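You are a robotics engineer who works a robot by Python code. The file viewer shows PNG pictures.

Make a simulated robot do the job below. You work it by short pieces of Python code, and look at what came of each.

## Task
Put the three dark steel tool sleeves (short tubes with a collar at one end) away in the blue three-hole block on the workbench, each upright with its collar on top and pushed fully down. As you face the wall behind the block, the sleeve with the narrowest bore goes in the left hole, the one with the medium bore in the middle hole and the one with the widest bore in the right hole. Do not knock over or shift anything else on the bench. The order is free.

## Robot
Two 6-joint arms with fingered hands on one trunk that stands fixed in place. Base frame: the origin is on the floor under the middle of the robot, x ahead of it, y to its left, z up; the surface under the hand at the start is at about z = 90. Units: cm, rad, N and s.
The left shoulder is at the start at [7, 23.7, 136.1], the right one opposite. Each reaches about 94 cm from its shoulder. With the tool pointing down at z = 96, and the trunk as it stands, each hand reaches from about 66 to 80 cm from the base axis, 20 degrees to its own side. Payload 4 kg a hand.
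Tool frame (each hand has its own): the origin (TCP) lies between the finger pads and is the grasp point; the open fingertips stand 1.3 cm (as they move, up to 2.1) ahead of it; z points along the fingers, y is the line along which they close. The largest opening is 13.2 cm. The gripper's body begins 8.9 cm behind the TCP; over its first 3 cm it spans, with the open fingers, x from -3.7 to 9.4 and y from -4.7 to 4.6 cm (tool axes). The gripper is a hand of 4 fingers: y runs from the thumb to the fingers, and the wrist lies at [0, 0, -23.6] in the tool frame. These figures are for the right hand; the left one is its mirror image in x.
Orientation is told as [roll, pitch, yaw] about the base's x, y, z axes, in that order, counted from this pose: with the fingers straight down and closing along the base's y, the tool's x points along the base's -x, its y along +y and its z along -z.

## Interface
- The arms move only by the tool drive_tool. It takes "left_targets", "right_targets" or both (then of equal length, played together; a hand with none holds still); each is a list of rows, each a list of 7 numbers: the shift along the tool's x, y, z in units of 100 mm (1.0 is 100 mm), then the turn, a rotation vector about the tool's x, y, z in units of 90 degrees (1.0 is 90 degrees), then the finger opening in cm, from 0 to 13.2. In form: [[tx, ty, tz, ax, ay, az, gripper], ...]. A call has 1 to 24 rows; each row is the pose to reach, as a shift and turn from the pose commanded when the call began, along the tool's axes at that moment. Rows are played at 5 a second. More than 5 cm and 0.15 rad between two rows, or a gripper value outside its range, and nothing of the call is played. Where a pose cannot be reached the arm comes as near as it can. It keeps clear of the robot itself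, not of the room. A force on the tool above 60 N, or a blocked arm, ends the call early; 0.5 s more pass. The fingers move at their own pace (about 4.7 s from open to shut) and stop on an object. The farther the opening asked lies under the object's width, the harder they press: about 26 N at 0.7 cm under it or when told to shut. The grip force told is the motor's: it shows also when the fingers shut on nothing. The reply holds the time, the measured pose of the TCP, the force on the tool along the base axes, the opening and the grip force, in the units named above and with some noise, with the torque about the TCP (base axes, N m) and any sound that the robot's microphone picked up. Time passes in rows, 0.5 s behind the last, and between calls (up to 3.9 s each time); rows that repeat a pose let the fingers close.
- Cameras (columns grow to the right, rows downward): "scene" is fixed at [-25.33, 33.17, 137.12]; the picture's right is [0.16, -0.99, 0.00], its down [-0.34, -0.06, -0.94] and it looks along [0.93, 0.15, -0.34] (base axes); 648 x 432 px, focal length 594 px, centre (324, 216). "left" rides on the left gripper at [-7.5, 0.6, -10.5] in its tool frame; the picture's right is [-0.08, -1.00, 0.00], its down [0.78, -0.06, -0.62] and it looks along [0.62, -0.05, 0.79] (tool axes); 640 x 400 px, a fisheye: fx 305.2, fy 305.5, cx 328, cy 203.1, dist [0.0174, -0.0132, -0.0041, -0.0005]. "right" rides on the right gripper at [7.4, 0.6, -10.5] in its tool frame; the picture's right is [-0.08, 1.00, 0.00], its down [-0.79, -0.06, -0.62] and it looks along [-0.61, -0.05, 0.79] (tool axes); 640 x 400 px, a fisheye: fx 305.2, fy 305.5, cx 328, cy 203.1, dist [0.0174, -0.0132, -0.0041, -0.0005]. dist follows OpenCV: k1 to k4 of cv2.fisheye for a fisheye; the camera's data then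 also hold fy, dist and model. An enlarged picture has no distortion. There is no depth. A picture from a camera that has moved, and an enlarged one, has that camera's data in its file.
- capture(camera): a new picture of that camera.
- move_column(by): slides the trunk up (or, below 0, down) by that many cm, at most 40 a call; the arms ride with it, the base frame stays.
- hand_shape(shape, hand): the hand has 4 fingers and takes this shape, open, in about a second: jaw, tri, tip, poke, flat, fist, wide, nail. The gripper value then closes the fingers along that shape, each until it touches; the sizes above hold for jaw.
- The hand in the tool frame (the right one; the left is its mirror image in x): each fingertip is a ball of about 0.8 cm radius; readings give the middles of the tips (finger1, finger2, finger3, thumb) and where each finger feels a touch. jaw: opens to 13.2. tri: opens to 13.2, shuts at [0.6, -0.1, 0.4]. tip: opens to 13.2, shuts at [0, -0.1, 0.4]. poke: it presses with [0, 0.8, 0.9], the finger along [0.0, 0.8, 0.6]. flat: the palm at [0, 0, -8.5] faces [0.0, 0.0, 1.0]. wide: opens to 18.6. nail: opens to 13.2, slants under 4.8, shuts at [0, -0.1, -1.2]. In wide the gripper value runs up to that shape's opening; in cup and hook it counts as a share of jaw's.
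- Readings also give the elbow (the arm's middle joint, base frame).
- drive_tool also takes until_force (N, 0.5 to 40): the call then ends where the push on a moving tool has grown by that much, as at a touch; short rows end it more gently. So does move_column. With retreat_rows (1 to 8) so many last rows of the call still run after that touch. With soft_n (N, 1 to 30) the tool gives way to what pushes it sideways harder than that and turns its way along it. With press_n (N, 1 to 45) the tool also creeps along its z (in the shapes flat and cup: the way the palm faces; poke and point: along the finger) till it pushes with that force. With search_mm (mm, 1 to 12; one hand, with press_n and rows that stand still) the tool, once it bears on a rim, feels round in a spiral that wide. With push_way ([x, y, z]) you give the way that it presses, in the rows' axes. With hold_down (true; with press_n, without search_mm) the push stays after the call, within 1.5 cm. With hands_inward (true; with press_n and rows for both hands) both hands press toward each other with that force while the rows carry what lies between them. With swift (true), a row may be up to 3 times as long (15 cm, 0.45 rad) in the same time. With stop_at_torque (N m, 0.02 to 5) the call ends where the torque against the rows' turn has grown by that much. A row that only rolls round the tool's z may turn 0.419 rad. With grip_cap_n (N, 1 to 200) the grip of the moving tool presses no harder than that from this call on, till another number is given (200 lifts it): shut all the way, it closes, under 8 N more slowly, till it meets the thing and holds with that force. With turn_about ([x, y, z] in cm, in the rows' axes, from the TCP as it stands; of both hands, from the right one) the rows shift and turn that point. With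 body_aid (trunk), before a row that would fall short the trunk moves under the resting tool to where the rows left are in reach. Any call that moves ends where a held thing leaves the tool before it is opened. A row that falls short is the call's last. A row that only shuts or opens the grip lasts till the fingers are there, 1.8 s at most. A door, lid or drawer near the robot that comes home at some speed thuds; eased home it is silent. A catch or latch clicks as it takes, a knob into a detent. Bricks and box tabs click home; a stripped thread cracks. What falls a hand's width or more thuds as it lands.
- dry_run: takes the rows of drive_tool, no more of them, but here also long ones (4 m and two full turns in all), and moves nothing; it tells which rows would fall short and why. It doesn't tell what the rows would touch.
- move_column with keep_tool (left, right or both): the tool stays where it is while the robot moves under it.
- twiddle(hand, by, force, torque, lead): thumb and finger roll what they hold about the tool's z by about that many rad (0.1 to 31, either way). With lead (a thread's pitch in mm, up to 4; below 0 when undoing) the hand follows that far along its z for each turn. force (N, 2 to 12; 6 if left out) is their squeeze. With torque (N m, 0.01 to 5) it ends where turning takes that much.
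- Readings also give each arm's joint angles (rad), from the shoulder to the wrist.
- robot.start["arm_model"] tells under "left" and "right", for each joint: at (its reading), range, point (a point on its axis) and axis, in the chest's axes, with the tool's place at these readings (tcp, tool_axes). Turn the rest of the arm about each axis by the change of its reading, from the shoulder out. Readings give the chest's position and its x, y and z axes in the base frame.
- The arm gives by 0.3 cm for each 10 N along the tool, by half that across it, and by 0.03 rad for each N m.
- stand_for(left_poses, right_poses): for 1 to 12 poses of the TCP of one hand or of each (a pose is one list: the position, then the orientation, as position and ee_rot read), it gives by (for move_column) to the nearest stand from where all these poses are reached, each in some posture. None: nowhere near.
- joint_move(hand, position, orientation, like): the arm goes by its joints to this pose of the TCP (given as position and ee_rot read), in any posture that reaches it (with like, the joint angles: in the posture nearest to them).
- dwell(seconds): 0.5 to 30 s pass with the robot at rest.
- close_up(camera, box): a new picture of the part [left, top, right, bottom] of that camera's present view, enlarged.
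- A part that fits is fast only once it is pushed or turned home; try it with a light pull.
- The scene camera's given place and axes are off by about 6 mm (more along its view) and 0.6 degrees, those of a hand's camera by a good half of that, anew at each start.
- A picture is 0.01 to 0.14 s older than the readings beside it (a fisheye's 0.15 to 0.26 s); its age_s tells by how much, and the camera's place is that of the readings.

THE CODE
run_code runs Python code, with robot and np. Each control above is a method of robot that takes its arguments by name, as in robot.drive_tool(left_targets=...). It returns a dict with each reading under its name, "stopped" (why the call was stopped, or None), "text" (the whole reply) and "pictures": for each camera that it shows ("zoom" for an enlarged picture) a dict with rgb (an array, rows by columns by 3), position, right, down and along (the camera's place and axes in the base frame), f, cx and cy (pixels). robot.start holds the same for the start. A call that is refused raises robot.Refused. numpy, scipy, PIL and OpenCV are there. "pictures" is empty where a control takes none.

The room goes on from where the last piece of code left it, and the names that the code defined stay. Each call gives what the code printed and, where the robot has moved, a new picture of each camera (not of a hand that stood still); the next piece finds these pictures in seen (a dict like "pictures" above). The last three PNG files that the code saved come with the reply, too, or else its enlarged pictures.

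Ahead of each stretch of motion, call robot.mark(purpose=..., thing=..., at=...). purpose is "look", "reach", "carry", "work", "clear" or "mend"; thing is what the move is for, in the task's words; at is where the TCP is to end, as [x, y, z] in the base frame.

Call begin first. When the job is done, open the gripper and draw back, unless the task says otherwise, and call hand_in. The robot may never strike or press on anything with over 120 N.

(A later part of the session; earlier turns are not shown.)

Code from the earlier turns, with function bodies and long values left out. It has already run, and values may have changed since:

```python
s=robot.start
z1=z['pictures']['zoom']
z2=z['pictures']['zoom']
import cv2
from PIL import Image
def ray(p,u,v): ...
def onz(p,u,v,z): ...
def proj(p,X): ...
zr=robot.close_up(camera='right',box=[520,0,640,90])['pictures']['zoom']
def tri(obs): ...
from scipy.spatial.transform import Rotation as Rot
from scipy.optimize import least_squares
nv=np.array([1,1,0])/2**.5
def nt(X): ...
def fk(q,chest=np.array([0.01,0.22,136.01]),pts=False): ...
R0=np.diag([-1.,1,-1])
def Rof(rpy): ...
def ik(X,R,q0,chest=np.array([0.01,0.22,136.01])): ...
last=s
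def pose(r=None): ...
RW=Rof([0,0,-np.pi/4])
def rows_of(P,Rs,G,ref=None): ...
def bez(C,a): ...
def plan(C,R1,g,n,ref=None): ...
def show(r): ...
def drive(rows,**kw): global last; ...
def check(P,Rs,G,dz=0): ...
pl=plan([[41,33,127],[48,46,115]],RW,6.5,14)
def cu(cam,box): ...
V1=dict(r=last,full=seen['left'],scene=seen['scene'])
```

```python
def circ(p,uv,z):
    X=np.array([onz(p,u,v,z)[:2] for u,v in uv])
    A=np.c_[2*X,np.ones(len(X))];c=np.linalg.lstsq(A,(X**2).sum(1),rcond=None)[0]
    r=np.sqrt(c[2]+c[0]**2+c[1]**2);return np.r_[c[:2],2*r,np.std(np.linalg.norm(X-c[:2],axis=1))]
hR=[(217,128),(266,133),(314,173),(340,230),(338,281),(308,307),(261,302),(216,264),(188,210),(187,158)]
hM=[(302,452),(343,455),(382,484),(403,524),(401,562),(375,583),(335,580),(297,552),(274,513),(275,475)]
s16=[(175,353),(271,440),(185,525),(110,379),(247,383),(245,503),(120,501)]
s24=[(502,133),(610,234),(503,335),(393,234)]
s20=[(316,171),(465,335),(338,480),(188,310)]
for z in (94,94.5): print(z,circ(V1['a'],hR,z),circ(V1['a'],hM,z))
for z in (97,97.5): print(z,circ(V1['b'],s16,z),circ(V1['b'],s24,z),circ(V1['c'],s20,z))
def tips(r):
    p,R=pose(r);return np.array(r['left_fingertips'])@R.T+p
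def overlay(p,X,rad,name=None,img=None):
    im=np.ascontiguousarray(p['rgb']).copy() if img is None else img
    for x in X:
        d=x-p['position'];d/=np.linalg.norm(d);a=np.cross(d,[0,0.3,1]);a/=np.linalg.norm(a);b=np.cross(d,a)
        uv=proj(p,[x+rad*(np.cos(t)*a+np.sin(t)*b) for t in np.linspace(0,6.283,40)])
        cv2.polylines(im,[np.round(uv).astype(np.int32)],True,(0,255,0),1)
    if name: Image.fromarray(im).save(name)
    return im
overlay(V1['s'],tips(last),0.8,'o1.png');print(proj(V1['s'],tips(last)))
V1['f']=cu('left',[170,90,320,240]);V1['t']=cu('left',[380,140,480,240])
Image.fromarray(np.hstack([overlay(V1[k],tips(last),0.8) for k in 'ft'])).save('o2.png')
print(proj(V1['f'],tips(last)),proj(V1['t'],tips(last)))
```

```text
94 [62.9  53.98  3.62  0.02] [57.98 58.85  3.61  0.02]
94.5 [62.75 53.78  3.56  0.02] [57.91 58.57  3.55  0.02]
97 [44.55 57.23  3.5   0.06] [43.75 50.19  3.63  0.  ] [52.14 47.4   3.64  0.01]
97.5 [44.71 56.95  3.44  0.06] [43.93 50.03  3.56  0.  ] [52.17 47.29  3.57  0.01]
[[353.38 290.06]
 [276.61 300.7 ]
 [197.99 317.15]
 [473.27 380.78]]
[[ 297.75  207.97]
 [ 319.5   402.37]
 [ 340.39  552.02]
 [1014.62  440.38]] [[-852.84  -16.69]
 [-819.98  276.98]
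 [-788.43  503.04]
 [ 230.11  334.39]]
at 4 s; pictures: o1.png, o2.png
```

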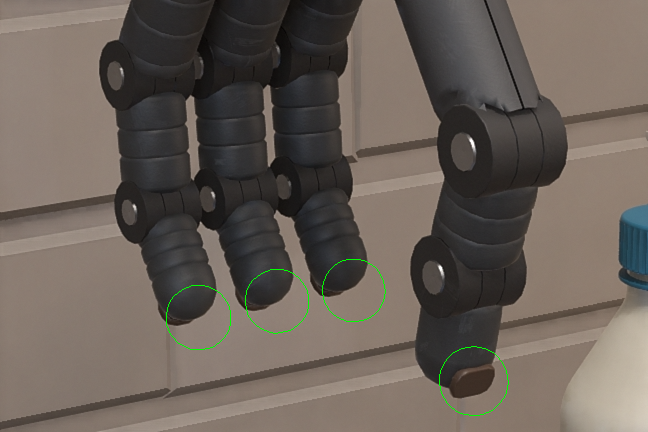

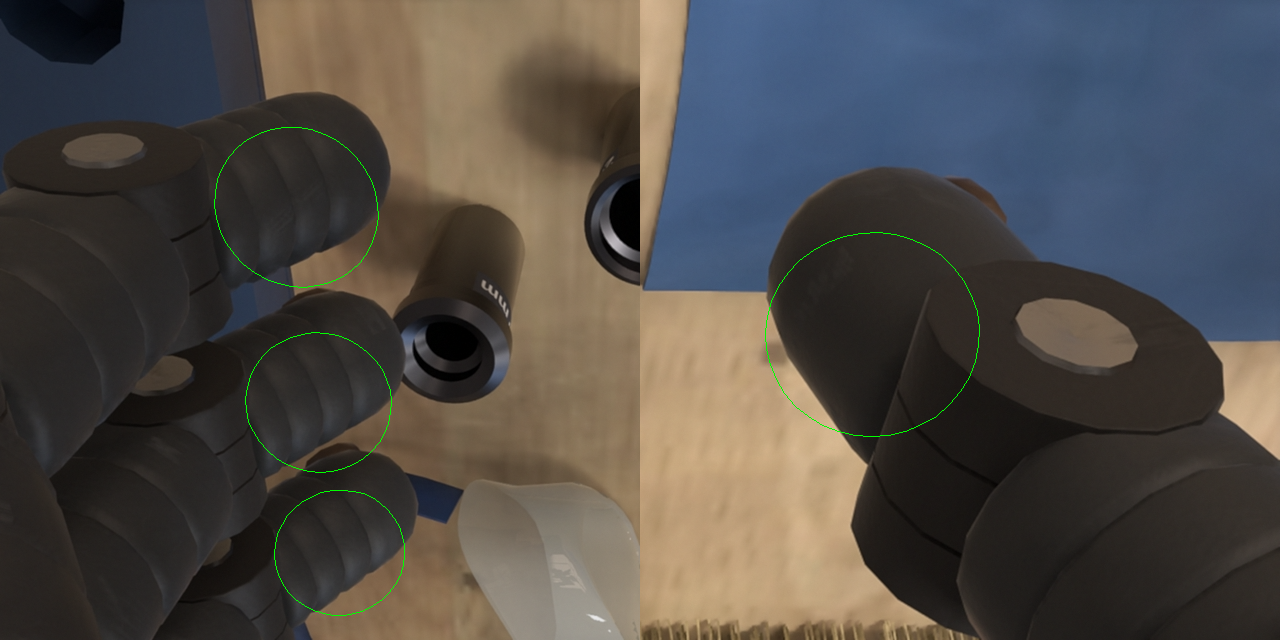

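```python
OBS=[] # (cam, pic, name or fixed point, u, v, sigma_cm)
def add(cam,p,n,uv,sg=0.05): OBS.append((cam,p,n,uv[0],uv[1],sg))
def cen(p,uv,z): c=circ(p,uv,z);return proj(p,[c[0],c[1],z])[0]
for n,uv in dict(hL=(202,166.5),hM=(324,132),hR=(437,100),cFR=(546,106),cBR=(470,58),cFL=(153,222),cBL=(88,161)).items(): add('s',z1,n,uv)
for n,uv in dict(s16=(139,137),s24=(363,175),s20=(509,56)).items(): add('s',z2,n,uv)
for n,uv in dict(hL=(577,307),hM=(454,401),hR=(352,479),cFR=(286,491),cBR=(304,553),s20=(419,292),s24=(596,55)).items(): add('r',zr,n,uv,0.12)
add('l',V1['a'],'hR',cen(V1['a'],hR,94.3));add('l',V1['a'],'hM',cen(V1['a'],hM,94.3))
add('l',V1['b'],'s16',(170,443));add('l',V1['b'],'s24',(502,236));add('l',V1['c'],'s20',(324,330))
T=tips(V1['r'])
for x,uv in zip(T,[(336,262),(262,275),(185,289),(450,357)]): add('s',V1['s'],x,uv,0.12)
for x,uv in zip(T[:3],[(310,172),(334,361),(353,512)]): add('l',V1['f'],x,uv,0.08)
add('l',V1['t'],T[3],(238,270),0.08)
PT=dict(hL=[53,63.8,94.3],hM=[58,58.8,94.3],hR=[63,54,94.3],cFR=[63.5,48.6,94.3],cBR=[69,54,94.3],cFL=[47,64,94.3],cBL=[53,70,94.3],s16=[44.7,57,97.5],s24=[43.9,50,97.5],s20=[52.2,47.3,97.5])
CE={c:np.zeros(6) for c in 'srl'}
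def corr(p,c,e=None):
    e=CE[c] if e is None else e
    B=np.array([p['right'],p['down'],p['along']]).T
    B2=B@Rot.from_rotvec(e[3:]).as_matrix()
    q=dict(p);q.update(position=np.array(p['position'])+B@e[:3],right=B2[:,0],down=B2[:,1],along=B2[:,2]);return q
def BA(verbose=True):
    names=list(PT)
    def f(x):
        E={c:x[6*i:6*i+6] for i,c in enumerate('srl')};P={n:x[18+3*i:21+3*i] for i,n in enumerate(names)};res=[]
        for c,p,n,u,v,sg in OBS:
            o,d=ray(corr(p,c,E[c]),u,v);X=P[n] if isinstance(n,str) else n
            res+=list(np.cross(d,X-o)/sg)
        res+=list(E['s']/[.5,.5,.9,.008,.008,.008])+list(E['r']/[.3,.3,.5,.005,.005,.005])+list(E['l']/[.3,.3,.5,.005,.005,.005])
        res+=[(P[n][2]-P['hM'][2])/.02 for n in('hL','hR','cFR','cBR','cFL','cBL')]+[(P[n][2]-P['s20'][2])/.03 for n in('s16','s24')]
        res+=list((P['hL']+P['hR']-2*P['hM'])/.03)
        return np.array(res)
    r=least_squares(f,np.r_[np.concatenate([CE[c] for c in 'srl']),np.concatenate([PT[n] for n in names])],x_scale='jac')
    sd=np.sqrt(np.diag(np.linalg.inv(r.jac.T@r.jac)))
    for i,c in enumerate('srl'): CE[c]=r.x[6*i:6*i+6];print(c,CE[c][:3],np.degrees(CE[c][3:]))
    for i,n in enumerate(names): PT[n]=r.x[18+3*i:21+3*i];print(n,PT[n],sd[18+3*i:21+3*i])
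    print('cost',r.cost,np.linalg.norm(r.fun[:3*len(OBS)].reshape(-1,3),axis=1))
BA()
for dz in (0,-5,-8,-10,-12):
  print(dz)
  for n,z in (('s16',97),('s16',103),('s16',106),('hL',97),('hM',97),('hR',97),('hR',103)):
    q,e=ik(np.r_[PT[n][:2],z],RW,[-0.8,2.2,0,1.4,-0.8,0.8,-2.4],np.array([0.02,0.26,136.01+dz]));print('  ',n,z,q,round(e,2))
```

```text
s [ 0.24  0.16 -0.36] [-0.35  0.17 -0.57]
r [ 0.02 -0.01 -0.16] [-0.07  0.22 -0.07]
l [-0.07  0.45 -0.18] [-0.14 -0.14  0.21]
hL [53.02 64.19 94.12] [0.14 0.18 0.2 ]
hM [57.92 59.25 94.12] [0.13 0.14 0.19]
hR [62.82 54.32 94.12] [0.15 0.12 0.2 ]
cFR [63.22 48.35 94.12] [0.17 0.11 0.19]
cBR [68.72 53.76 94.12] [0.18 0.14 0.2 ]
cFL [47.17 64.48 94.12] [0.19 0.2  0.2 ]
cBL [52.55 70.05 94.12] [0.2  0.24 0.2 ]
s16 [44.47 57.75 97.31] [0.11 0.13 0.16]
s24 [43.54 50.51 97.3 ] [0.11 0.09 0.16]
s20 [52.01 47.7  97.3 ] [0.1  0.08 0.16]
cost 6.195050661784363 [0.16 0.13 0.27 0.15 0.15 0.   0.   0.55 0.47 0.18 0.43 0.24 0.72 0.26
 0.28 0.17 0.61 0.32 0.54 0.28 0.32 0.08 0.5  0.43 0.7  0.94 0.63 0.36
 0.42 0.25]
0
   s16 97 [-0.79  2.    0.    1.62 -1.18  0.76 -2.29] 0.0
   s16 103 [-0.5   1.85  0.    1.68 -1.35  1.04 -2.23] 0.0
   s16 106 [-0.35  1.77  0.    1.7  -1.42  1.2  -2.22] 0.0
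   hL 97 [-1.18  2.31  0.    1.09 -0.41  0.8  -2.85] 0.0
   hM 97 [-1.24  2.46  0.    1.04 -0.28  0.81 -2.82] 0.0
   hR 97 [-1.33  2.6   0.    0.93 -0.17  0.86 -2.78] 0.0
   hR 103 [-1.17  2.57  0.    1.01 -0.27  0.92 -2.72] 0.0
-5
   s16 97 [-0.55  1.88  0.    1.67 -1.33  0.99 -2.24] 0.0
   s16 103 [-0.26  1.72  0.    1.71 -1.46  1.3  -2.21] 0.0
   s16 106 [-0.12  1.67  0.    1.72 -1.49  1.43 -2.21] 0.0
   hL 97 [-1.02  2.27  0.    1.16 -0.55  0.87 -2.77] 0.0
   hM 97 [-1.1   2.43  0.    1.1  -0.4   0.87 -2.75] 0.0
   hR 97 [-1.2   2.58  0.    1.   -0.25  0.91 -2.73] 0.0
   hR 103 [-1.06  2.56  0.    1.05 -0.33  0.99 -2.69] 0.0
-8
   s16 97 [-0.4   1.8   0.    1.69 -1.4   1.14 -2.22] 0.0
   s16 103 [-0.12  1.67  0.    1.72 -1.49  1.43 -2.21] 0.0
   s16 106 [-0.05  1.67  0.    1.72 -1.48  1.51 -2.21] 0.0
   hL 97 [-0.93  2.25  0.    1.18 -0.62  0.93 -2.73] 0.0
   hM 97 [-1.03  2.41  0.    1.13 -0.45  0.91 -2.72] 0.0
   hR 97 [-1.13  2.57  0.    1.03 -0.29  0.94 -2.71] 0.0
   hR 103 [-1.    2.56  0.    1.06 -0.35  1.03 -2.68] 0.0
-10
   s16 97 [-0.3   1.75  0.    1.7  -1.44  1.25 -2.22] 0.0
   s16 103 [-0.06  1.66  0.    1.72 -1.49  1.49 -2.21] 0.0
   s16 106 [-0.03  1.7   0.    1.71 -1.44  1.53 -2.22] 0.0
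   hL 97 [-0.87  2.24  0.    1.19 -0.66  0.97 -2.71] 0.0
   hM 97 [-0.98  2.41  0.    1.14 -0.48  0.95 -2.7 ] 0.0
   hR 97 [-1.08  2.56  0.    1.04 -0.32  0.97 -2.7 ] 0.0
   hR 103 [-0.96  2.56  0.    1.06 -0.37  1.07 -2.67] 0.0
-12
   s16 97 [-0.21  1.7   0.    1.71 -1.47  1.35 -2.21] 0.0
   s16 103 [-0.03  1.68  0.    1.71 -1.46  1.52 -2.21] 0.0
   s16 106 [-0.02  1.75  0.    1.7  -1.39  1.53 -2.23] 0.0
   hL 97 [-0.82  2.23  0.    1.2  -0.69  1.01 -2.7 ] 0.0
   hM 97 [-0.93  2.4   0.    1.15 -0.5   0.98 -2.69] 0.0
   hR 97 [-1.04  2.56  0.    1.05 -0.34  1.   -2.68] 0.0
   hR 103 [-0.93  2.56  0.    1.05 -0.38  1.1  -2.66] 0.0
at 4 s; pictures: none, as the robot has not moved
```

```python
robot.mark(purpose='reach',thing='sleeve with the narrowest bore',at=[47.9,46.0,105.1])
last=robot.move_column(by=-10);show(last)
V2=dict(r=last,full=robot.capture(camera='left')['pictures']['left'])
g=PT['s16'][:2]
pl=plan([np.r_[g+[0.3,-1],105],np.r_[g,104],np.r_[g,100]],RW,6.5,9)
check(*pl)
print(robot.dry_run(left_targets=rows_of(*pl))['text'])
P=[np.r_[g,100],np.r_[g,97],np.r_[g+.5,102],np.r_[PT['hL'][:2],103],np.r_[PT['hL'][:2],97],np.r_[PT['hM'][:2],97],np.r_[PT['hR'][:2],103],np.r_[PT['hR'][:2],97],np.r_[PT['hR'][:2]+[.5,-.5],96.5]]
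print(robot.dry_run(left_targets=rows_of(P,[RW]*9,[6.5]*9))['text'])
```

```text
{'stopped': None, 'time_s': 5.7, 'left_position': [47.79, 45.99, 105.29], 'left_ee_rot': [-0.001, 0.001, -0.783], 'left_wrist_force': [0.0, -0.1, 0.0], 'left_moment': [0.02, -0.01, -0.01], 'left_gripper_width': 6.44, 'left_gripper_force': 0.1, 'left_shape': 'jaw', 'left_fingertips': [[-2.35, 3.95, 0.52], [-0.01, 3.97, 0.41], [2.32, 3.98, 0.44], [-0.07, -4.16, 0.44]], 'left_joint angles': [-0.394, 2.258, 0.0, 1.869, -1.012, 1.004, -2.08], 'left_elbow': [18.87, 51.19, 145.88], 'chest position': [-0.01, -0.02, 126.09]}
[ 47.32  47.66 105.24] [-0.36  2.18  0.    1.85 -1.07  1.06 -2.09] 0.0
[ 46.62  50.17 105.11] [-0.31  2.08  0.    1.82 -1.15  1.15 -2.11] 0.0
[ 45.86  52.84 104.84] [-0.25  1.96  0.    1.79 -1.24  1.25 -2.14] 0.0
[ 45.23  55.06 104.37] [-0.19  1.85  0.    1.75 -1.33  1.34 -2.17] 0.0
[ 44.81  56.56 103.64] [-0.14  1.76  0.    1.73 -1.4   1.4  -2.2 ] 0.0
[ 44.59  57.34 102.67] [-0.12  1.7   0.    1.72 -1.46  1.44 -2.21] 0.0
[ 44.5   57.66 101.59] [-0.12  1.68  0.    1.71 -1.48  1.44 -2.22] 0.0
[ 44.47  57.74 100.63] [-0.15  1.68  0.    1.71 -1.48  1.41 -2.22] 0.0
[ 44.47  57.75 100.  ] [-0.17  1.69  0.    1.71 -1.48  1.38 -2.22] 0.0
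every row is in reach
left fingertips at the last pose, as now bent (base frame): [[49.0, 59.0, 99.3], [47.4, 60.6, 99.3], [45.8, 62.2, 99.3], [41.6, 54.8, 99.4]]
left hand would fall short: row 9 (row 9: joint 2 at its end (1 is at the shoulder); short by 0.9 cm and 0.0 rad; another posture of the arm reaches the last pose; with body_aid the robot looks for a place from which the rows are in reach)
left fingertips at the last pose, as now bent (base frame): [[67.9, 55.0, 95.8], [66.3, 56.6, 95.8], [64.7, 58.3, 95.8], [60.5, 50.9, 95.9]]
at 6 s; pictures: scene, right, left
```

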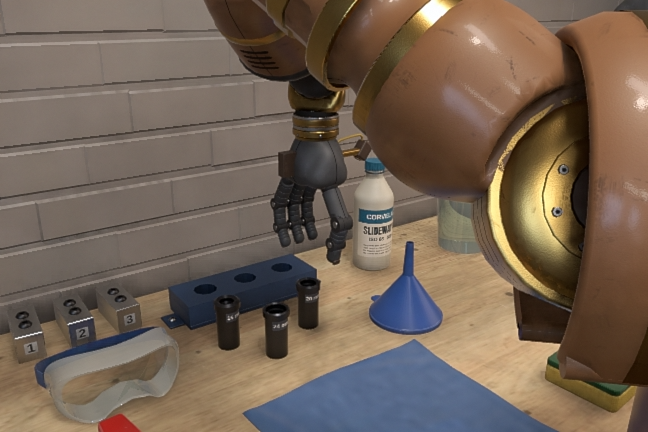

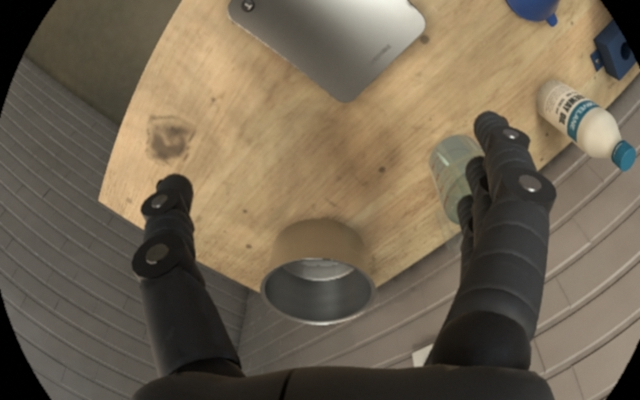

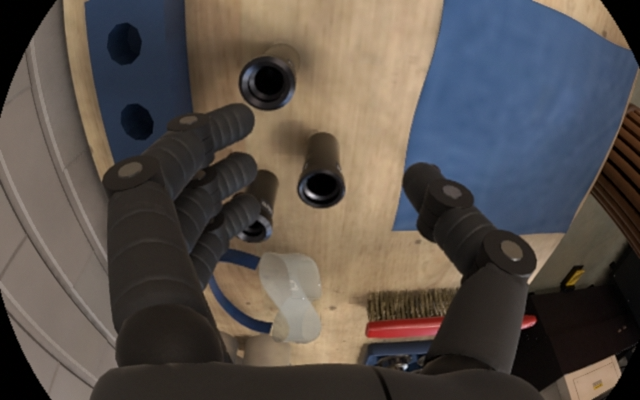

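```python
def ring(X,d,ax=None,n=48):
    ax=np.array([0,0,1.]) if ax is None else ax/np.linalg.norm(ax)
    a=np.cross(ax,[0,1,0]);a/=np.linalg.norm(a);b=np.cross(ax,a)
    return np.array([X+d/2*(np.cos(t)*a+np.sin(t)*b) for t in np.linspace(0,2*np.pi,n,endpoint=False)])
def draw(p,c,rings):
    im=np.ascontiguousarray(p['rgb']).copy();im=(255*(im/255.)**0.65).astype(np.uint8)
    for R in rings:
        for u,v in proj(corr(p,c),R):
            if abs(u)<5000 and abs(v)<5000: cv2.circle(im,(int(round(u)),int(round(v))),1,(0,255,0),-1)
    return im
def at(cam,X,half):
    p=robot.capture(camera=cam)['pictures'][cam];u,v=proj(corr(p,cam[0]),X)[0]
    H,W=p['rgb'].shape[:2];hv=half*(2/3 if cam=='scene' else 1)
    return cu(cam,[max(0,u-half),max(0,v-hv),min(W,u+half),min(H,max(v+hv,20))])
def allr(): return [ring(PT[n],3.6) for n in('hL','hM','hR')]+[ring(PT[n]-[0,0,.15],3.6) for n in('s16','s20','s24')]
for n in('hR','hM','s20','s24'): V2[n]=at('left',PT[n],42)
Image.fromarray(np.vstack([np.hstack([draw(V2[n],'l',allr()) for n in ns]) for ns in(('hR','hM'),('s20','s24'))])).save('v2.png')
robot.mark(purpose='reach',thing='sleeve with the narrowest bore',at=[float(g[0]),float(g[1]),100])
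pl=plan([np.r_[g+[0.3,-1],105],np.r_[g,104],np.r_[g,100]],RW,5.5,9)
r=drive(rows_of(*pl))
V3=dict(r=last)
for n in('hL','hM','s16','s24'): V3[n]=at('left',PT[n],48)
Image.fromarray(np.vstack([np.hstack([draw(V3[n],'l',allr()) for n in ns]) for ns in(('hL','hM'),('s16','s24'))])).save('v3.png')
V3['s']=at('scene',PT['s16']+[0,0,1],54)
overlay(corr(V3['s'],'s'),tips(last),0.8,'v3s.png',draw(V3['s'],'s',allr()))
```

```text
{'stopped': None, 'time_s': 7.9, 'left_position': [44.65, 57.73, 99.82], 'left_ee_rot': [-0.001, 0.003, -0.784], 'left_wrist_force': [-0.6, 0.2, -1.0], 'left_moment': [0.01, 0.01, -0.04], 'left_gripper_width': 5.46, 'left_gripper_force': 0.1, 'left_shape': 'jaw', 'left_fingertips': [[-2.28, 3.54, 0.5], [0.0, 3.5, 0.48], [2.23, 3.5, 0.54], [0.0, -3.67, 0.23]], 'left_joint angles': [-0.194, 1.71, 0.0, 1.705, -1.461, 1.363, -2.218], 'left_elbow': [11.0, 59.32, 130.41], "left joints allow a turn about the tool's z of": [0.698, -5.236], 'chest position': [0.09, 0.0, 126.13]}
at 8 s; pictures: scene, left, v2.png, v3.png, v3s.png
```

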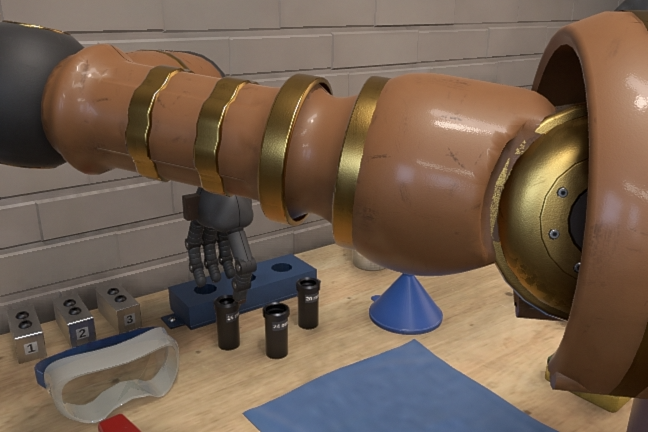

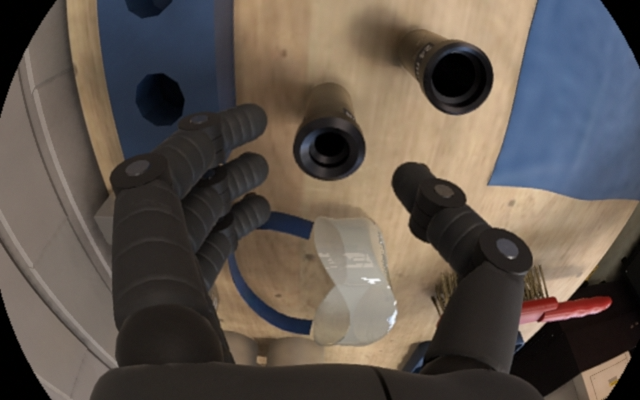

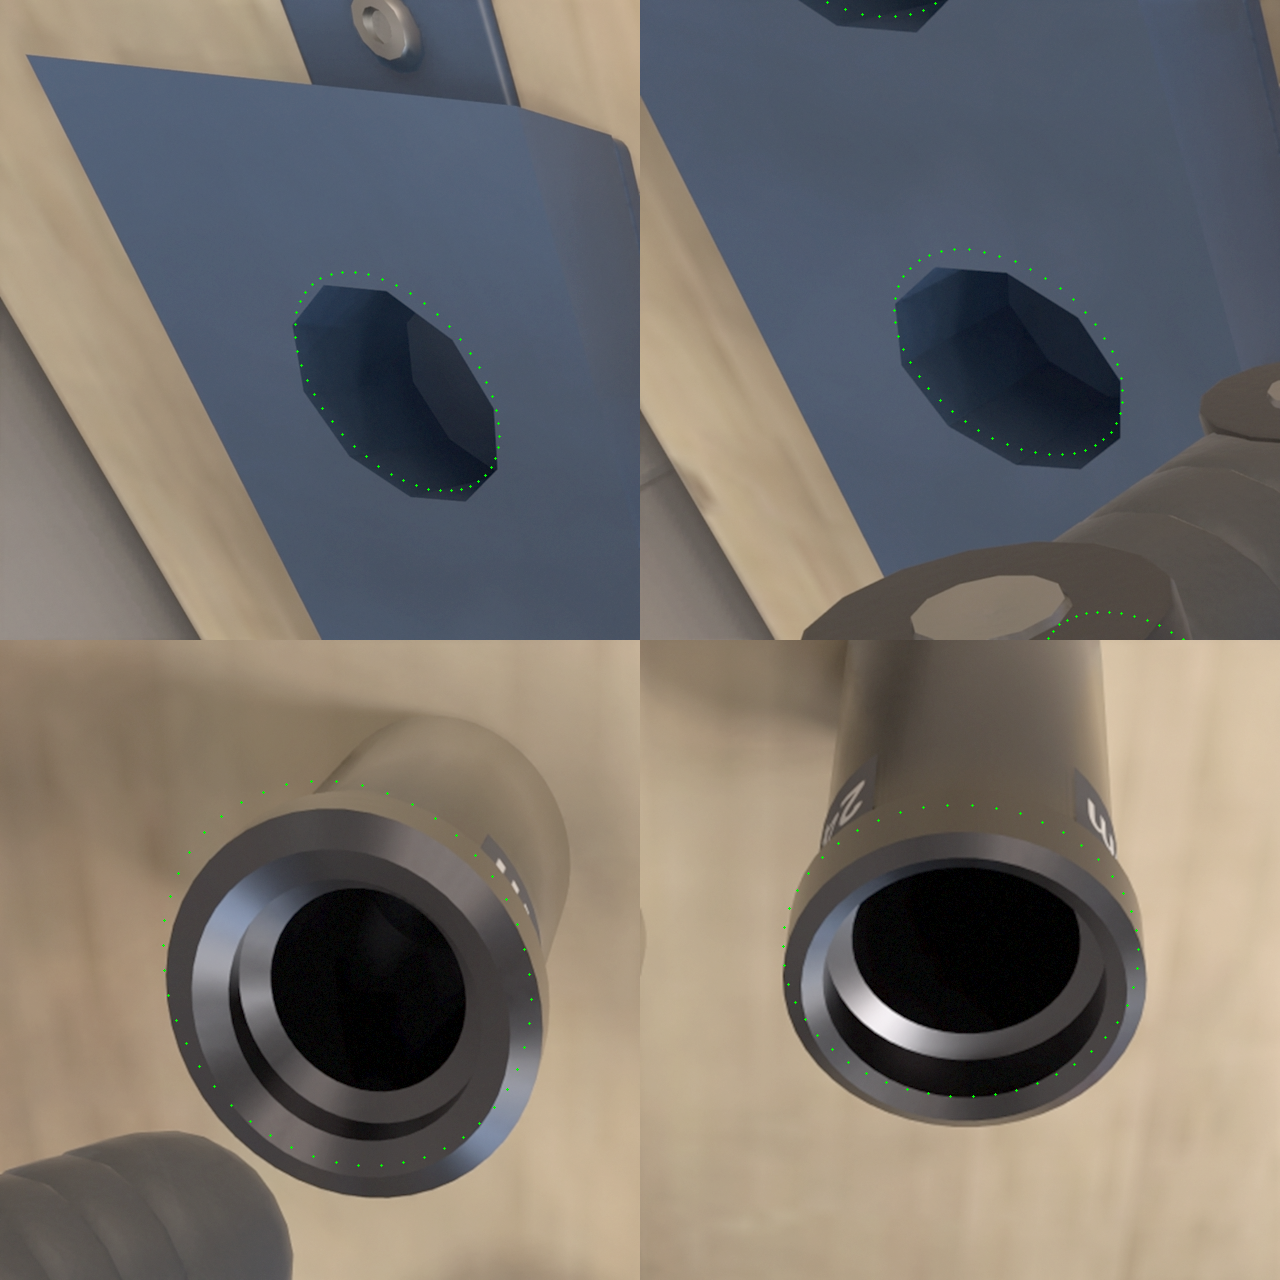

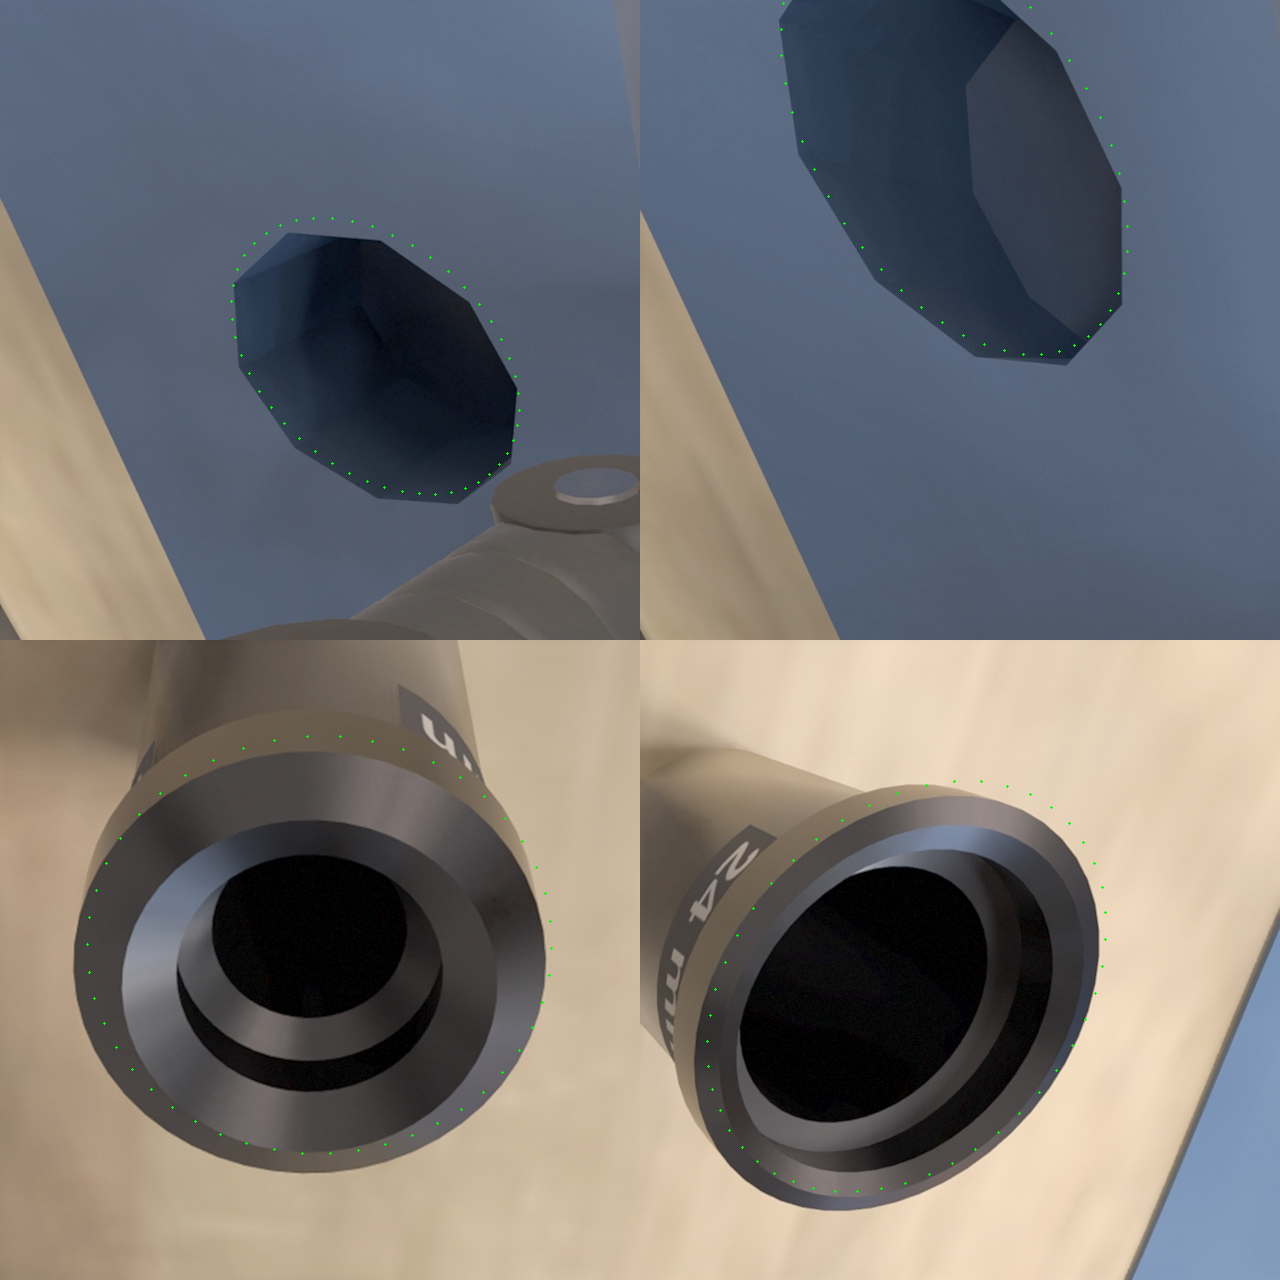

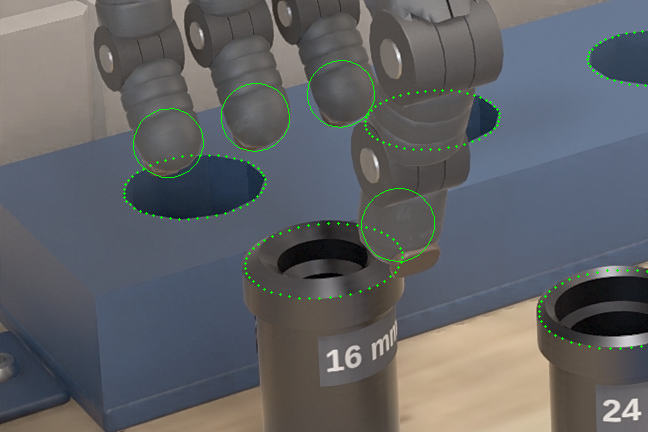

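```python
def off(L,dx,dy): return [(u-dx,v-dy) for u,v in L]
def addc(p,n,uv,z,sg=0.08):
    print(n,circ(corr(p,'l'),uv,z));add('l',p,n,cen(p,uv,z),sg)
print(V2['hR']['position'],V2['full']['position'],V3['hL']['position'],V3['r']['pictures']['left']['position'])
addc(V2['hR'],'hR',[(324,285),(386,291),(452,340),(494,409),(497,470),(466,501),(411,496),(351,458),(304,391),(293,324)],94.1,.15)
addc(V2['hM'],'hM',off([(936,267),(1006,273),(1078,317),(1120,379),(1120,437),(1081,469),(1016,464),(949,426),(902,365),(895,304)],640,0),94.1,.15)
addc(V2['s20'],'s20',off([(335,849),(192,990),(370,1164),(510,1025)],0,640),97.3,.15)
addc(V2['s24'],'s24',off([(965,858),(801,986),(964,1099),(1127,988)],640,640),97.3,.15)
addc(V3['hL'],'hL',[(288,233),(380,240),(469,302),(517,388),(511,463),(458,504),(377,498),(295,448),(239,367),(234,283)],94.1)
addc(V3['hM'],'hM',off([(1056,50),(1121,188),(1122,304),(1067,365),(975,356),(875,280),(798,154),(779,20)],640,0),94.1)
addc(V3['s16'],'s16',off([(311,820),(122,987),(310,1125),(498,985)],0,640),97.3)
BA()
```

```text
Traceback (most recent call last):
  File "code14", line 5, in <module>
    print(V2['hR']['position'],V2['full']['position'],V3['hL']['position'],V3['r']['pictures']['left']['position'])
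                                                                           ~~~~~~~~~~~~~~~~~~~^^^^^^^^
KeyError: 'left'
at 8 s; pictures: none, as the robot has not moved
```

```python
print(V2['hR']['position'],V2['full']['position'],V3['hL']['position'],V3['s16']['position'],pose()[0]+pose()[1]@[-7.5,.6,-10.5])
addc(V2['hR'],'hR',[(324,285),(386,291),(452,340),(494,409),(497,470),(466,501),(411,496),(351,458),(304,391),(293,324)],94.1,.15)
addc(V2['hM'],'hM',off([(936,267),(1006,273),(1078,317),(1120,379),(1120,437),(1081,469),(1016,464),(949,426),(902,365),(895,304)],640,0),94.1,.15)
addc(V2['s20'],'s20',off([(335,849),(192,990),(370,1164),(510,1025)],0,640),97.3,.15)
addc(V2['s24'],'s24',off([(965,858),(801,986),(964,1099),(1127,988)],640,640),97.3,.15)
addc(V3['hL'],'hL',[(288,233),(380,240),(469,302),(517,388),(511,463),(458,504),(377,498),(295,448),(239,367),(234,283)],94.1)
addc(V3['hM'],'hM',off([(1056,50),(1121,188),(1122,304),(1067,365),(975,356),(875,280),(798,154),(779,20)],640,0),94.1)
addc(V3['s16'],'s16',off([(311,820),(122,987),(310,1150),(498,985)],0,640),97.3)
BA()
print(robot.capture(camera='left')['text'])
```

```text
[ 53.41  41.18 115.65] [ 53.41  41.18 115.65] [ 50.21  52.95 110.25] [ 50.21  52.95 110.25] [ 50.41  52.84 110.3 ]
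hR [62.76 54.55  3.71  0.01]
hM [57.78 59.54  3.71  0.01]
s20 [51.81 47.83  3.05  0.03]
s24 [43.36 50.63  3.16  0.08]
hL [52.94 64.35  3.69  0.  ]
hM [57.88 59.39  3.69  0.  ]
s16 [44.34 57.96  2.91  0.01]
s [ 0.27  0.23 -0.57] [-0.31  0.12 -0.4 ]
r [ 0.06 -0.07 -0.21] [-0.03  0.27 -0.07]
l [-0.05  0.35 -0.2 ] [-0.54 -0.17  0.19]
hL [52.91 64.27 94.2 ] [0.09 0.12 0.15]
hM [57.8  59.33 94.19] [0.09 0.1  0.15]
hR [62.69 54.38 94.19] [0.11 0.1  0.15]
cFR [63.08 48.41 94.19] [0.14 0.1  0.15]
cBR [68.59 53.82 94.19] [0.15 0.12 0.15]
cFL [47.07 64.58 94.19] [0.16 0.14 0.15]
cBL [52.49 70.17 94.19] [0.17 0.17 0.15]
s16 [44.38 57.85 97.36] [0.08 0.08 0.12]
s24 [43.44 50.58 97.34] [0.08 0.07 0.12]
s20 [51.91 47.76 97.35] [0.08 0.07 0.12]
cost 10.580753445579555 [0.32 0.22 0.3  0.37 0.19 0.   0.   0.64 0.63 0.37 0.34 0.31 0.67 0.42
 0.32 0.32 0.74 0.51 0.23 0.49 0.65 0.48 0.77 0.1  0.5  1.11 0.35 0.54
 0.43 0.46 0.85 1.18 0.97 0.77 0.22 0.18 0.91]
taken
at 8 s; pictures: none, as the robot has not moved
```

```python
l0=s['pictures']['left']
def Bof(p): return np.array([p['right'],p['down'],p['along']]).T
MB=Rot.from_matrix([pose(s)[1].T@Bof(l0),pose(V1['r'])[1].T@Bof(V1['a']),pose(V2['r'])[1].T@Bof(V2['hR'])]).mean().as_matrix()
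MP=np.array([-7.47,0.57,-10.48])
def now():
    p=robot.capture(camera='left')['pictures']['left']
    R=Rot.from_matrix(Bof(p)@MB.T).as_matrix();return p['position']-R@MP,R
def rpy(R): return np.round(Rot.from_matrix(R@R0.T).as_euler('xyz'),4).tolist()
for i in range(2):
    n_=now();print(n_[0],rpy(n_[1]))
g=PT['s16'][:2]
robot.mark(purpose='reach',thing='sleeve with the narrowest bore',at=[float(g[0]),float(g[1]),97.0])
Z=[99.2,98.2,97.4,97.0,97.0,97.0,97.0];G=[5.5,5.5,5.2,4.8,3,0,0]
r=drive(rows_of([np.r_[g,z] for z in Z],[RW]*7,G,n_),grip_cap_n=25)
n_=now();print(n_[0],rpy(n_[1]))
A=at('scene',PT['s16']-[0,0,2],60);B=at('left',PT['s16'],100)
Image.fromarray(draw(A,'s',allr())).save('a.png');Image.fromarray(draw(B,'l',allr())).save('b.png')
```

```text
[44.46 57.82 99.8 ] [-0.0034, 0.0037, -0.7826]
[44.46 57.82 99.8 ] [-0.0034, 0.0037, -0.7826]
{'stopped': None, 'time_s': 10.3, 'left_position': [44.51, 57.82, 97.0], 'left_ee_rot': [0.008, -0.003, -0.793], 'left_wrist_force': [0.1, -0.3, -0.3], 'left_mean force': [-0.07, 0.39, -0.04], 'left_moment': [0.02, -0.02, -0.01], 'left_gripper_width': 2.74, 'left_gripper_force': 24.7, 'left_shape': 'jaw', 'left_fingertips': [[-2.25, 1.09, 0.25], [-0.05, 2.83, 0.6], [2.33, 1.47, 0.3], [-0.01, -1.91, 0.21]], 'left_touch': [[-1.67, 0.92, 0.19], [0.02, 2.31, 0.58], [1.84, 1.16, 0.36], [0.13, -1.27, 0.18]], 'left_joint angles': [-0.278, 1.719, 0.0, 1.705, -1.468, 1.271, -2.224], 'left_elbow': [11.51, 59.23, 130.24], "left joints allow a turn about the tool's z of": [0.698, -5.236], 'chest position': [0.08, 0.02, 126.13]}
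[44.64 57.69 97.12] [0.004, -0.0019, -0.791]
at 10 s; pictures: scene, left, a.png, b.png
```

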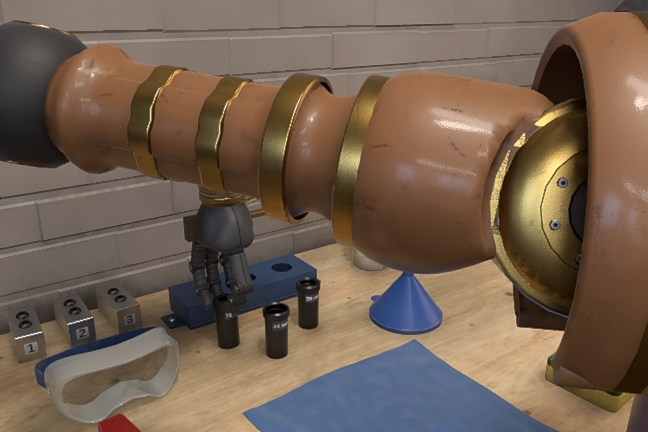

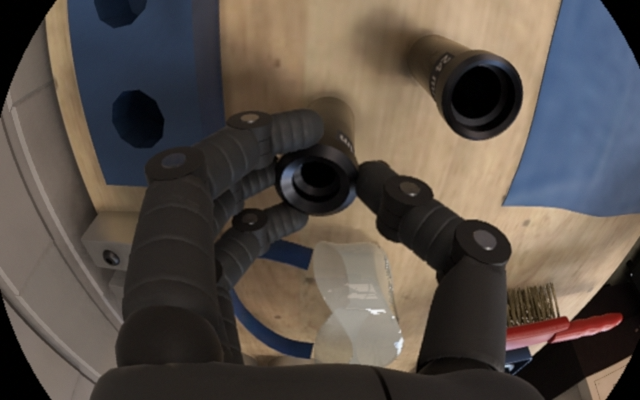

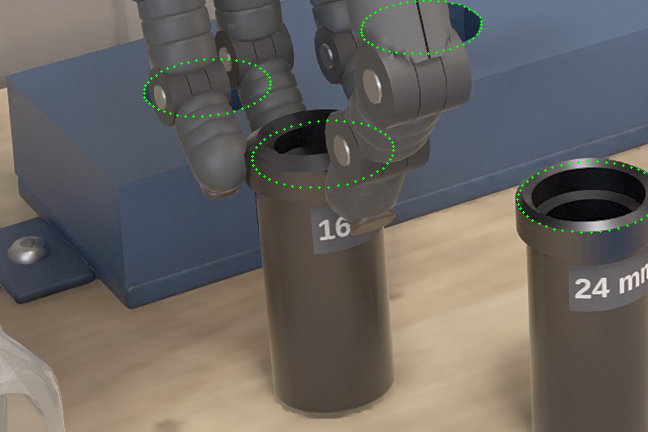

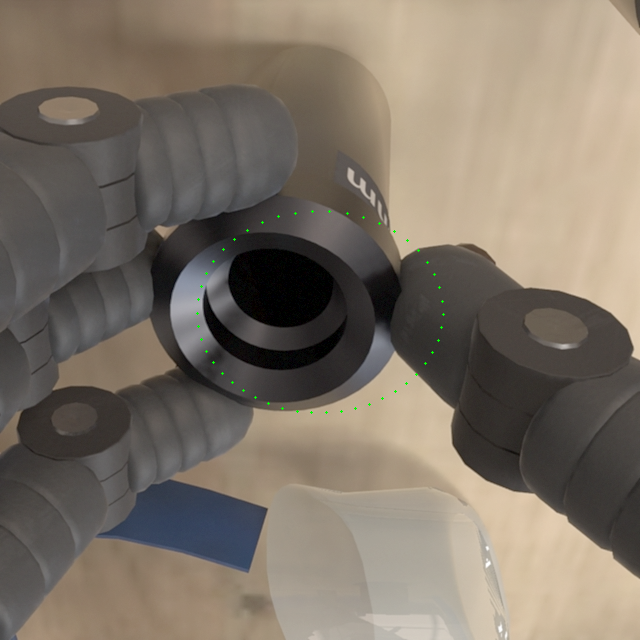

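```python
from scipy.ndimage import map_coordinates, gaussian_filter
DIM=dict(body=3.24,col=3.7,H=7.2,c0=0.22,c1=1.2,ch=0.0)
def axof(x): a=np.array([x[3],x[4],1.]);return a/np.linalg.norm(a)
def contour(x,o,D=DIM):
    # visible outline points of a sleeve (top centre x[:3], lean x[3:5]) and their tangents
    T=x[:3];a=axof(x);w=o-T;w=w-a*(w@a);L=np.linalg.norm(w);e1=w/L;e2=np.cross(a,e1);P=[];Tg=[]
    for d,hs in((D['body'],np.linspace(2.0,D['H']-.5,22)),(D['col'],np.linspace(.4,1.05,4))):
        ph=np.arccos(min(1,d/2/L))
        for sg in(1,-1):
            for h in hs: P.append(T-a*h+d/2*(np.cos(ph)*e1+sg*np.sin(ph)*e2));Tg.append(a)
    for d,h,ts in((D['body'],D['H'],np.linspace(-1.2,1.2,24)),(D['col'],D['c0'],np.linspace(-3.1,3.1,48))):
        for t in ts: P.append(T-a*h+d/2*(np.cos(t)*e1+np.sin(t)*e2));Tg.append(-np.sin(t)*e1+np.cos(t)*e2)
    return np.array(P),np.array(Tg)
def edges(p,P,Tg,wcm):
    im=gaussian_filter((p['rgb']/255.)**.6,(1,1,0));uv=proj(p,P);t=proj(p,P+.01*Tg)-uv;t/=np.linalg.norm(t,axis=1)[:,None];N=np.c_[-t[:,1],t[:,0]]
    sc_=p['f']/((P-p['position'])@p['along']);out=[]
    for i in range(len(P)):
        w=max(3,wcm*sc_[i]);ss=np.arange(-w,w+.1,.5);q=uv[i]+ss[:,None]*N[i]
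        if q.min()<2 or q[:,0].max()>im.shape[1]-3 or q[:,1].max()>im.shape[0]-3: continue
        pr=np.stack([map_coordinates(im[...,c],[q[:,1],q[:,0]],order=1) for c in range(3)],1)
        gr=np.linalg.norm(np.gradient(pr,axis=0),axis=1)*(1-.5*(ss/w)**2);j=gr.argmax()
        if gr[j]>.004 and 0<j<len(ss)-1: out.append((i,*q[j],*N[i],sc_[i]))
    return np.array(out)
def fit(views,x0,ws=(.35,.2,.12,.08),dims=False,name='fit.png'):
    x=np.array(x0,float);V=[corr(p,c) for p,c in views]
    if dims: x=np.r_[x,DIM['body'],DIM['col'],DIM['H']]
    Dx=lambda x: dict(DIM,body=x[5],col=x[6],H=x[7]) if dims else DIM
    for w in ws:
        E=[edges(p,*contour(x,p['position'],Dx(x)),w) for p in V]
        def f(x):
            return np.concatenate([((proj(p,contour(x,p['position'],Dx(x))[0][e[:,0].astype(int)])-e[:,1:3])*e[:,3:5]).sum(1)/e[:,5] for p,e in zip(V,E)])
        r=least_squares(f,x,loss='cauchy',f_scale=w/3);x=r.x
    ims=[draw(p,c,[contour(x,q['position'],Dx(x))[0]]) for (p,c),q in zip(views,V)];h=max(i.shape[0] for i in ims)
    Image.fromarray(np.hstack([np.pad(i,((0,h-i.shape[0]),(0,0),(0,0))) for i in ims])).save(name)
    print('top',x[:3],'bottom',x[:3]-axof(x)*Dx(x)['H'],'lean deg',np.degrees(x[3:5]),x[5:],'med res',np.median(abs(r.fun)).round(3))
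    return x
A2=at('scene',PT['s24']-[0,0,3.5],60);B2=at('left',PT['s24']-[0,0,2],80)
x24=fit([(A2,'s'),(B2,'l')],np.r_[PT['s24'],0,0],dims=True,name='f24.png')
x=fit([(A,'s'),(B,'l')],np.r_[PT['s16']+nv*.65,.055,.055],name='f16.png')
```

```text
top [43.62 50.52 97.38] bottom [43.57 50.56 90.22] lean deg [ 0.33 -0.32] [3.24 3.73 7.17] med res 0.013
top [44.93 58.24 97.47] bottom [44.51 57.93 90.29] lean deg [3.34 2.44] [] med res 0.018
at 10 s; pictures: f24.png, f16.png
```

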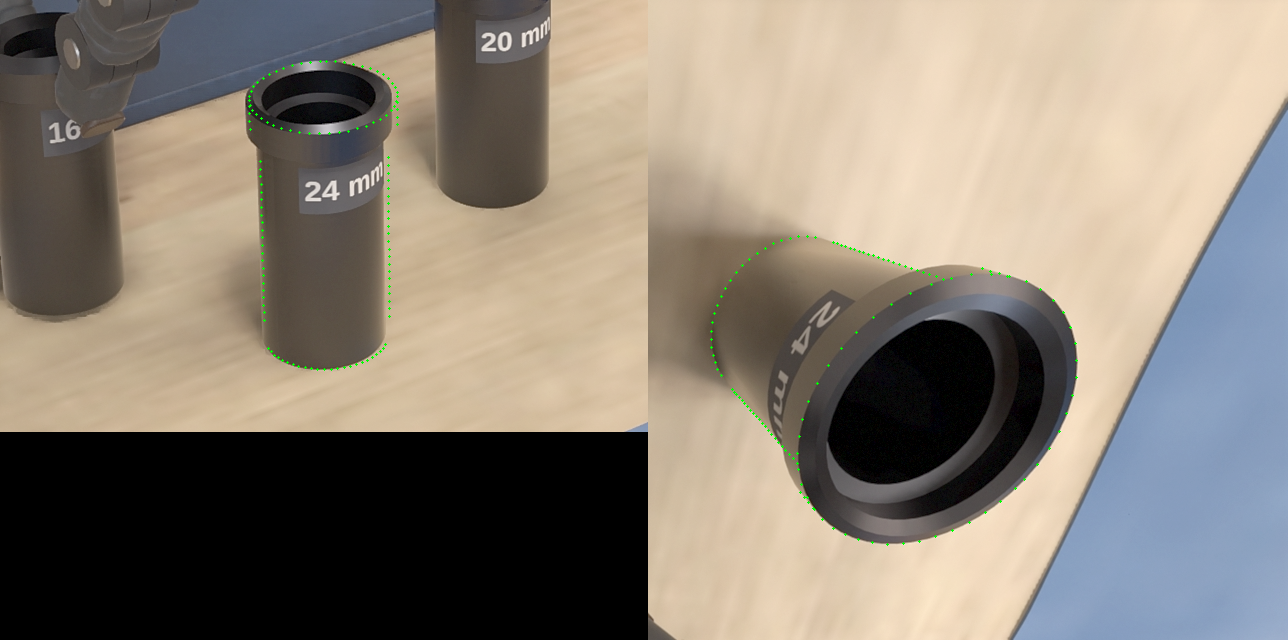

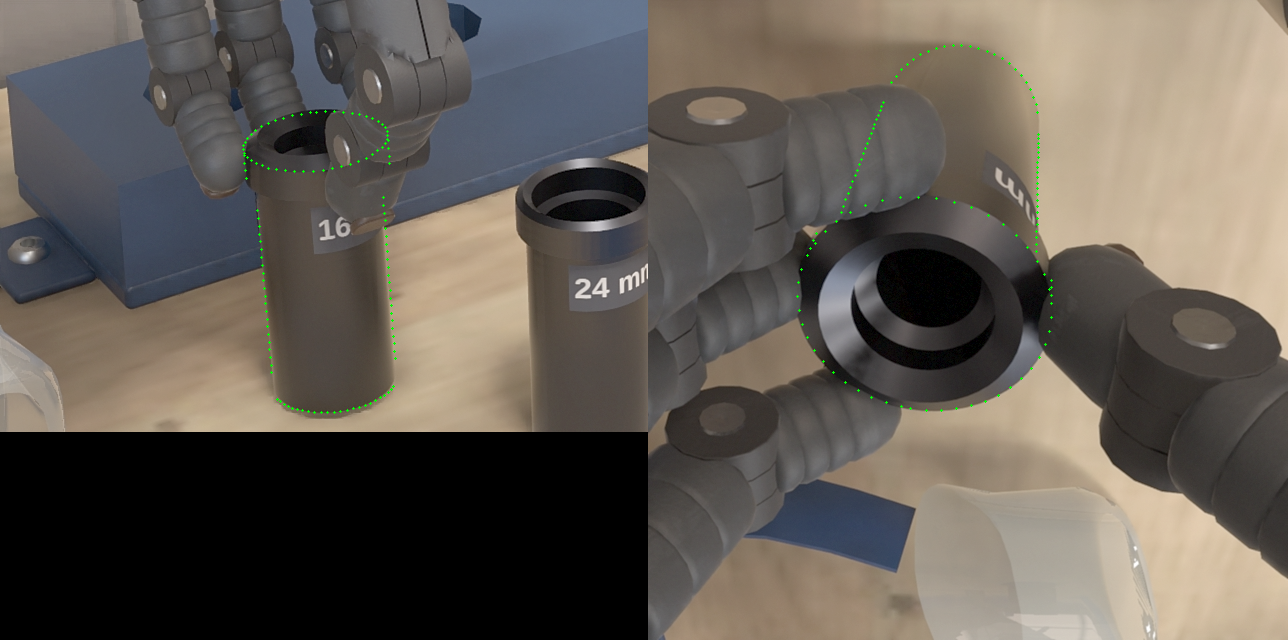

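```python
def inhand(x,ref):
    p,R=ref;a=axof(x);return R.T@(x[:3]-a*DIM['H']-p),R.T@a
def goal(b,a,B,Rc=RW):
    w=Rc@a;v=np.cross(w,[0,0,1.]);R=Rot.from_rotvec(v).as_matrix()@Rc
    return np.array(B)-R@b,R
def predict(b,a,ref):
    p,R=ref;w=R@a;return np.r_[p+R@b+w*DIM['H'],w[:2]/w[2]]
def measure(b,a,name='fit.png'):
    ref=now();x0=predict(b,a,ref)
    A=at('scene',x0[:3]-[0,0,4.5],66);B=at('left',x0[:3]-[0,0,3.5],85)
    x=fit([(A,'s'),(B,'l')],x0,name=name)
    im=np.array(Image.open(name))
    for p,c,dx in((A,'s',0),(B,'l',648)):
        for n in('hL','hM','hR'):
            for u,v in proj(corr(p,c),ring(PT[n],3.68)):
                if 0<u<640 and 0<v<p['rgb'].shape[0]: cv2.circle(im,(int(u+.5)+dx,int(v+.5)),1,(255,80,80),-1)
    Image.fromarray(im).save(name)
    b2,a2=inhand(x,ref);print('tcp',ref[0],rpy(ref[1]),'in hand',b2,a2)
    return x,b2,a2,ref,A,B
b,a=inhand(x,n_);print(b,a)
p1,R1=goal(b,a,PT['hL']+[0,0,0.9])
pl=plan([n_[0]+[0,0,6],n_[0]+[1,1,8],p1+[-0.5,-0.5,2.0],p1],R1,0,14,n_)
for p,R in zip(*pl[:2]): print(nt(p+R@b))
d=robot.dry_run(left_targets=rows_of(*pl,n_))['text'];print(d)
if d.startswith('every'):
    robot.mark(purpose='carry',thing='sleeve with the narrowest bore',at=p1.tolist())
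    r=drive(rows_of(*pl,n_))
    x,b,a,n_,A,B=measure(b,a);print(PT['hL'])
```

```text
[0.28 0.06 6.83] [-0.01  0.08 -1.  ]
[72.46 -9.49 90.99]
[72.54 -9.48 92.01]
[72.73 -9.47 93.2 ]
[73.11 -9.43 94.41]
[73.79 -9.35 95.49]
[74.8  -9.21 96.3 ]
[76.14 -9.02 96.79]
[77.69 -8.79 96.95]
[79.25 -8.55 96.83]
[80.64 -8.34 96.51]
[81.7  -8.18 96.1 ]
[82.37 -8.09 95.68]
[82.73 -8.04 95.33]
[82.86 -8.03 95.1 ]
every row is in reach
left fingertips at the last pose, as now bent (base frame): [[54.9, 63.0, 101.7], [54.5, 65.9, 101.4], [52.0, 66.6, 101.6], [51.2, 62.5, 101.5]]
{'stopped': None, 'time_s': 13.4, 'left_position': [52.55, 63.84, 101.75], 'left_ee_rot': [0.069, -0.017, -0.784], 'left_wrist_force': [0.0, -0.3, -3.8], 'left_moment': [-0.01, -0.03, 0.0], 'left_gripper_width': 2.51, 'left_gripper_force': 25.4, 'left_shape': 'jaw', 'left_fingertips': [[-2.25, 1.09, 0.25], [-0.05, 2.83, 0.6], [2.33, 1.47, 0.3], [0.09, -2.02, 0.31]], 'left_touch': [[-1.73, 0.86, 0.2], [0.01, 2.32, 0.59], [1.8, 1.21, 0.24], [-0.02, -1.22, 0.36]], 'left_joint angles': [-0.646, 2.157, 0.0, 1.328, -0.888, 1.004, -2.569], 'left_elbow': [21.28, 53.3, 140.06], "left joints allow a turn about the tool's z of": [0.349, -5.585], 'chest position': [0.15, 0.07, 126.1]}
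top [ 52.71  64.27 102.22] bottom [52.76 64.37 95.02] lean deg [-0.36 -0.76] [] med res 0.029
tcp [ 52.41  63.96 101.74] [0.0661, -0.0172, -0.7838] in hand [0.15 0.09 6.73] [-0.02  0.05 -1.  ]
[52.91 64.27 94.2 ]
at 13 s; pictures: scene, left, fit.png
```

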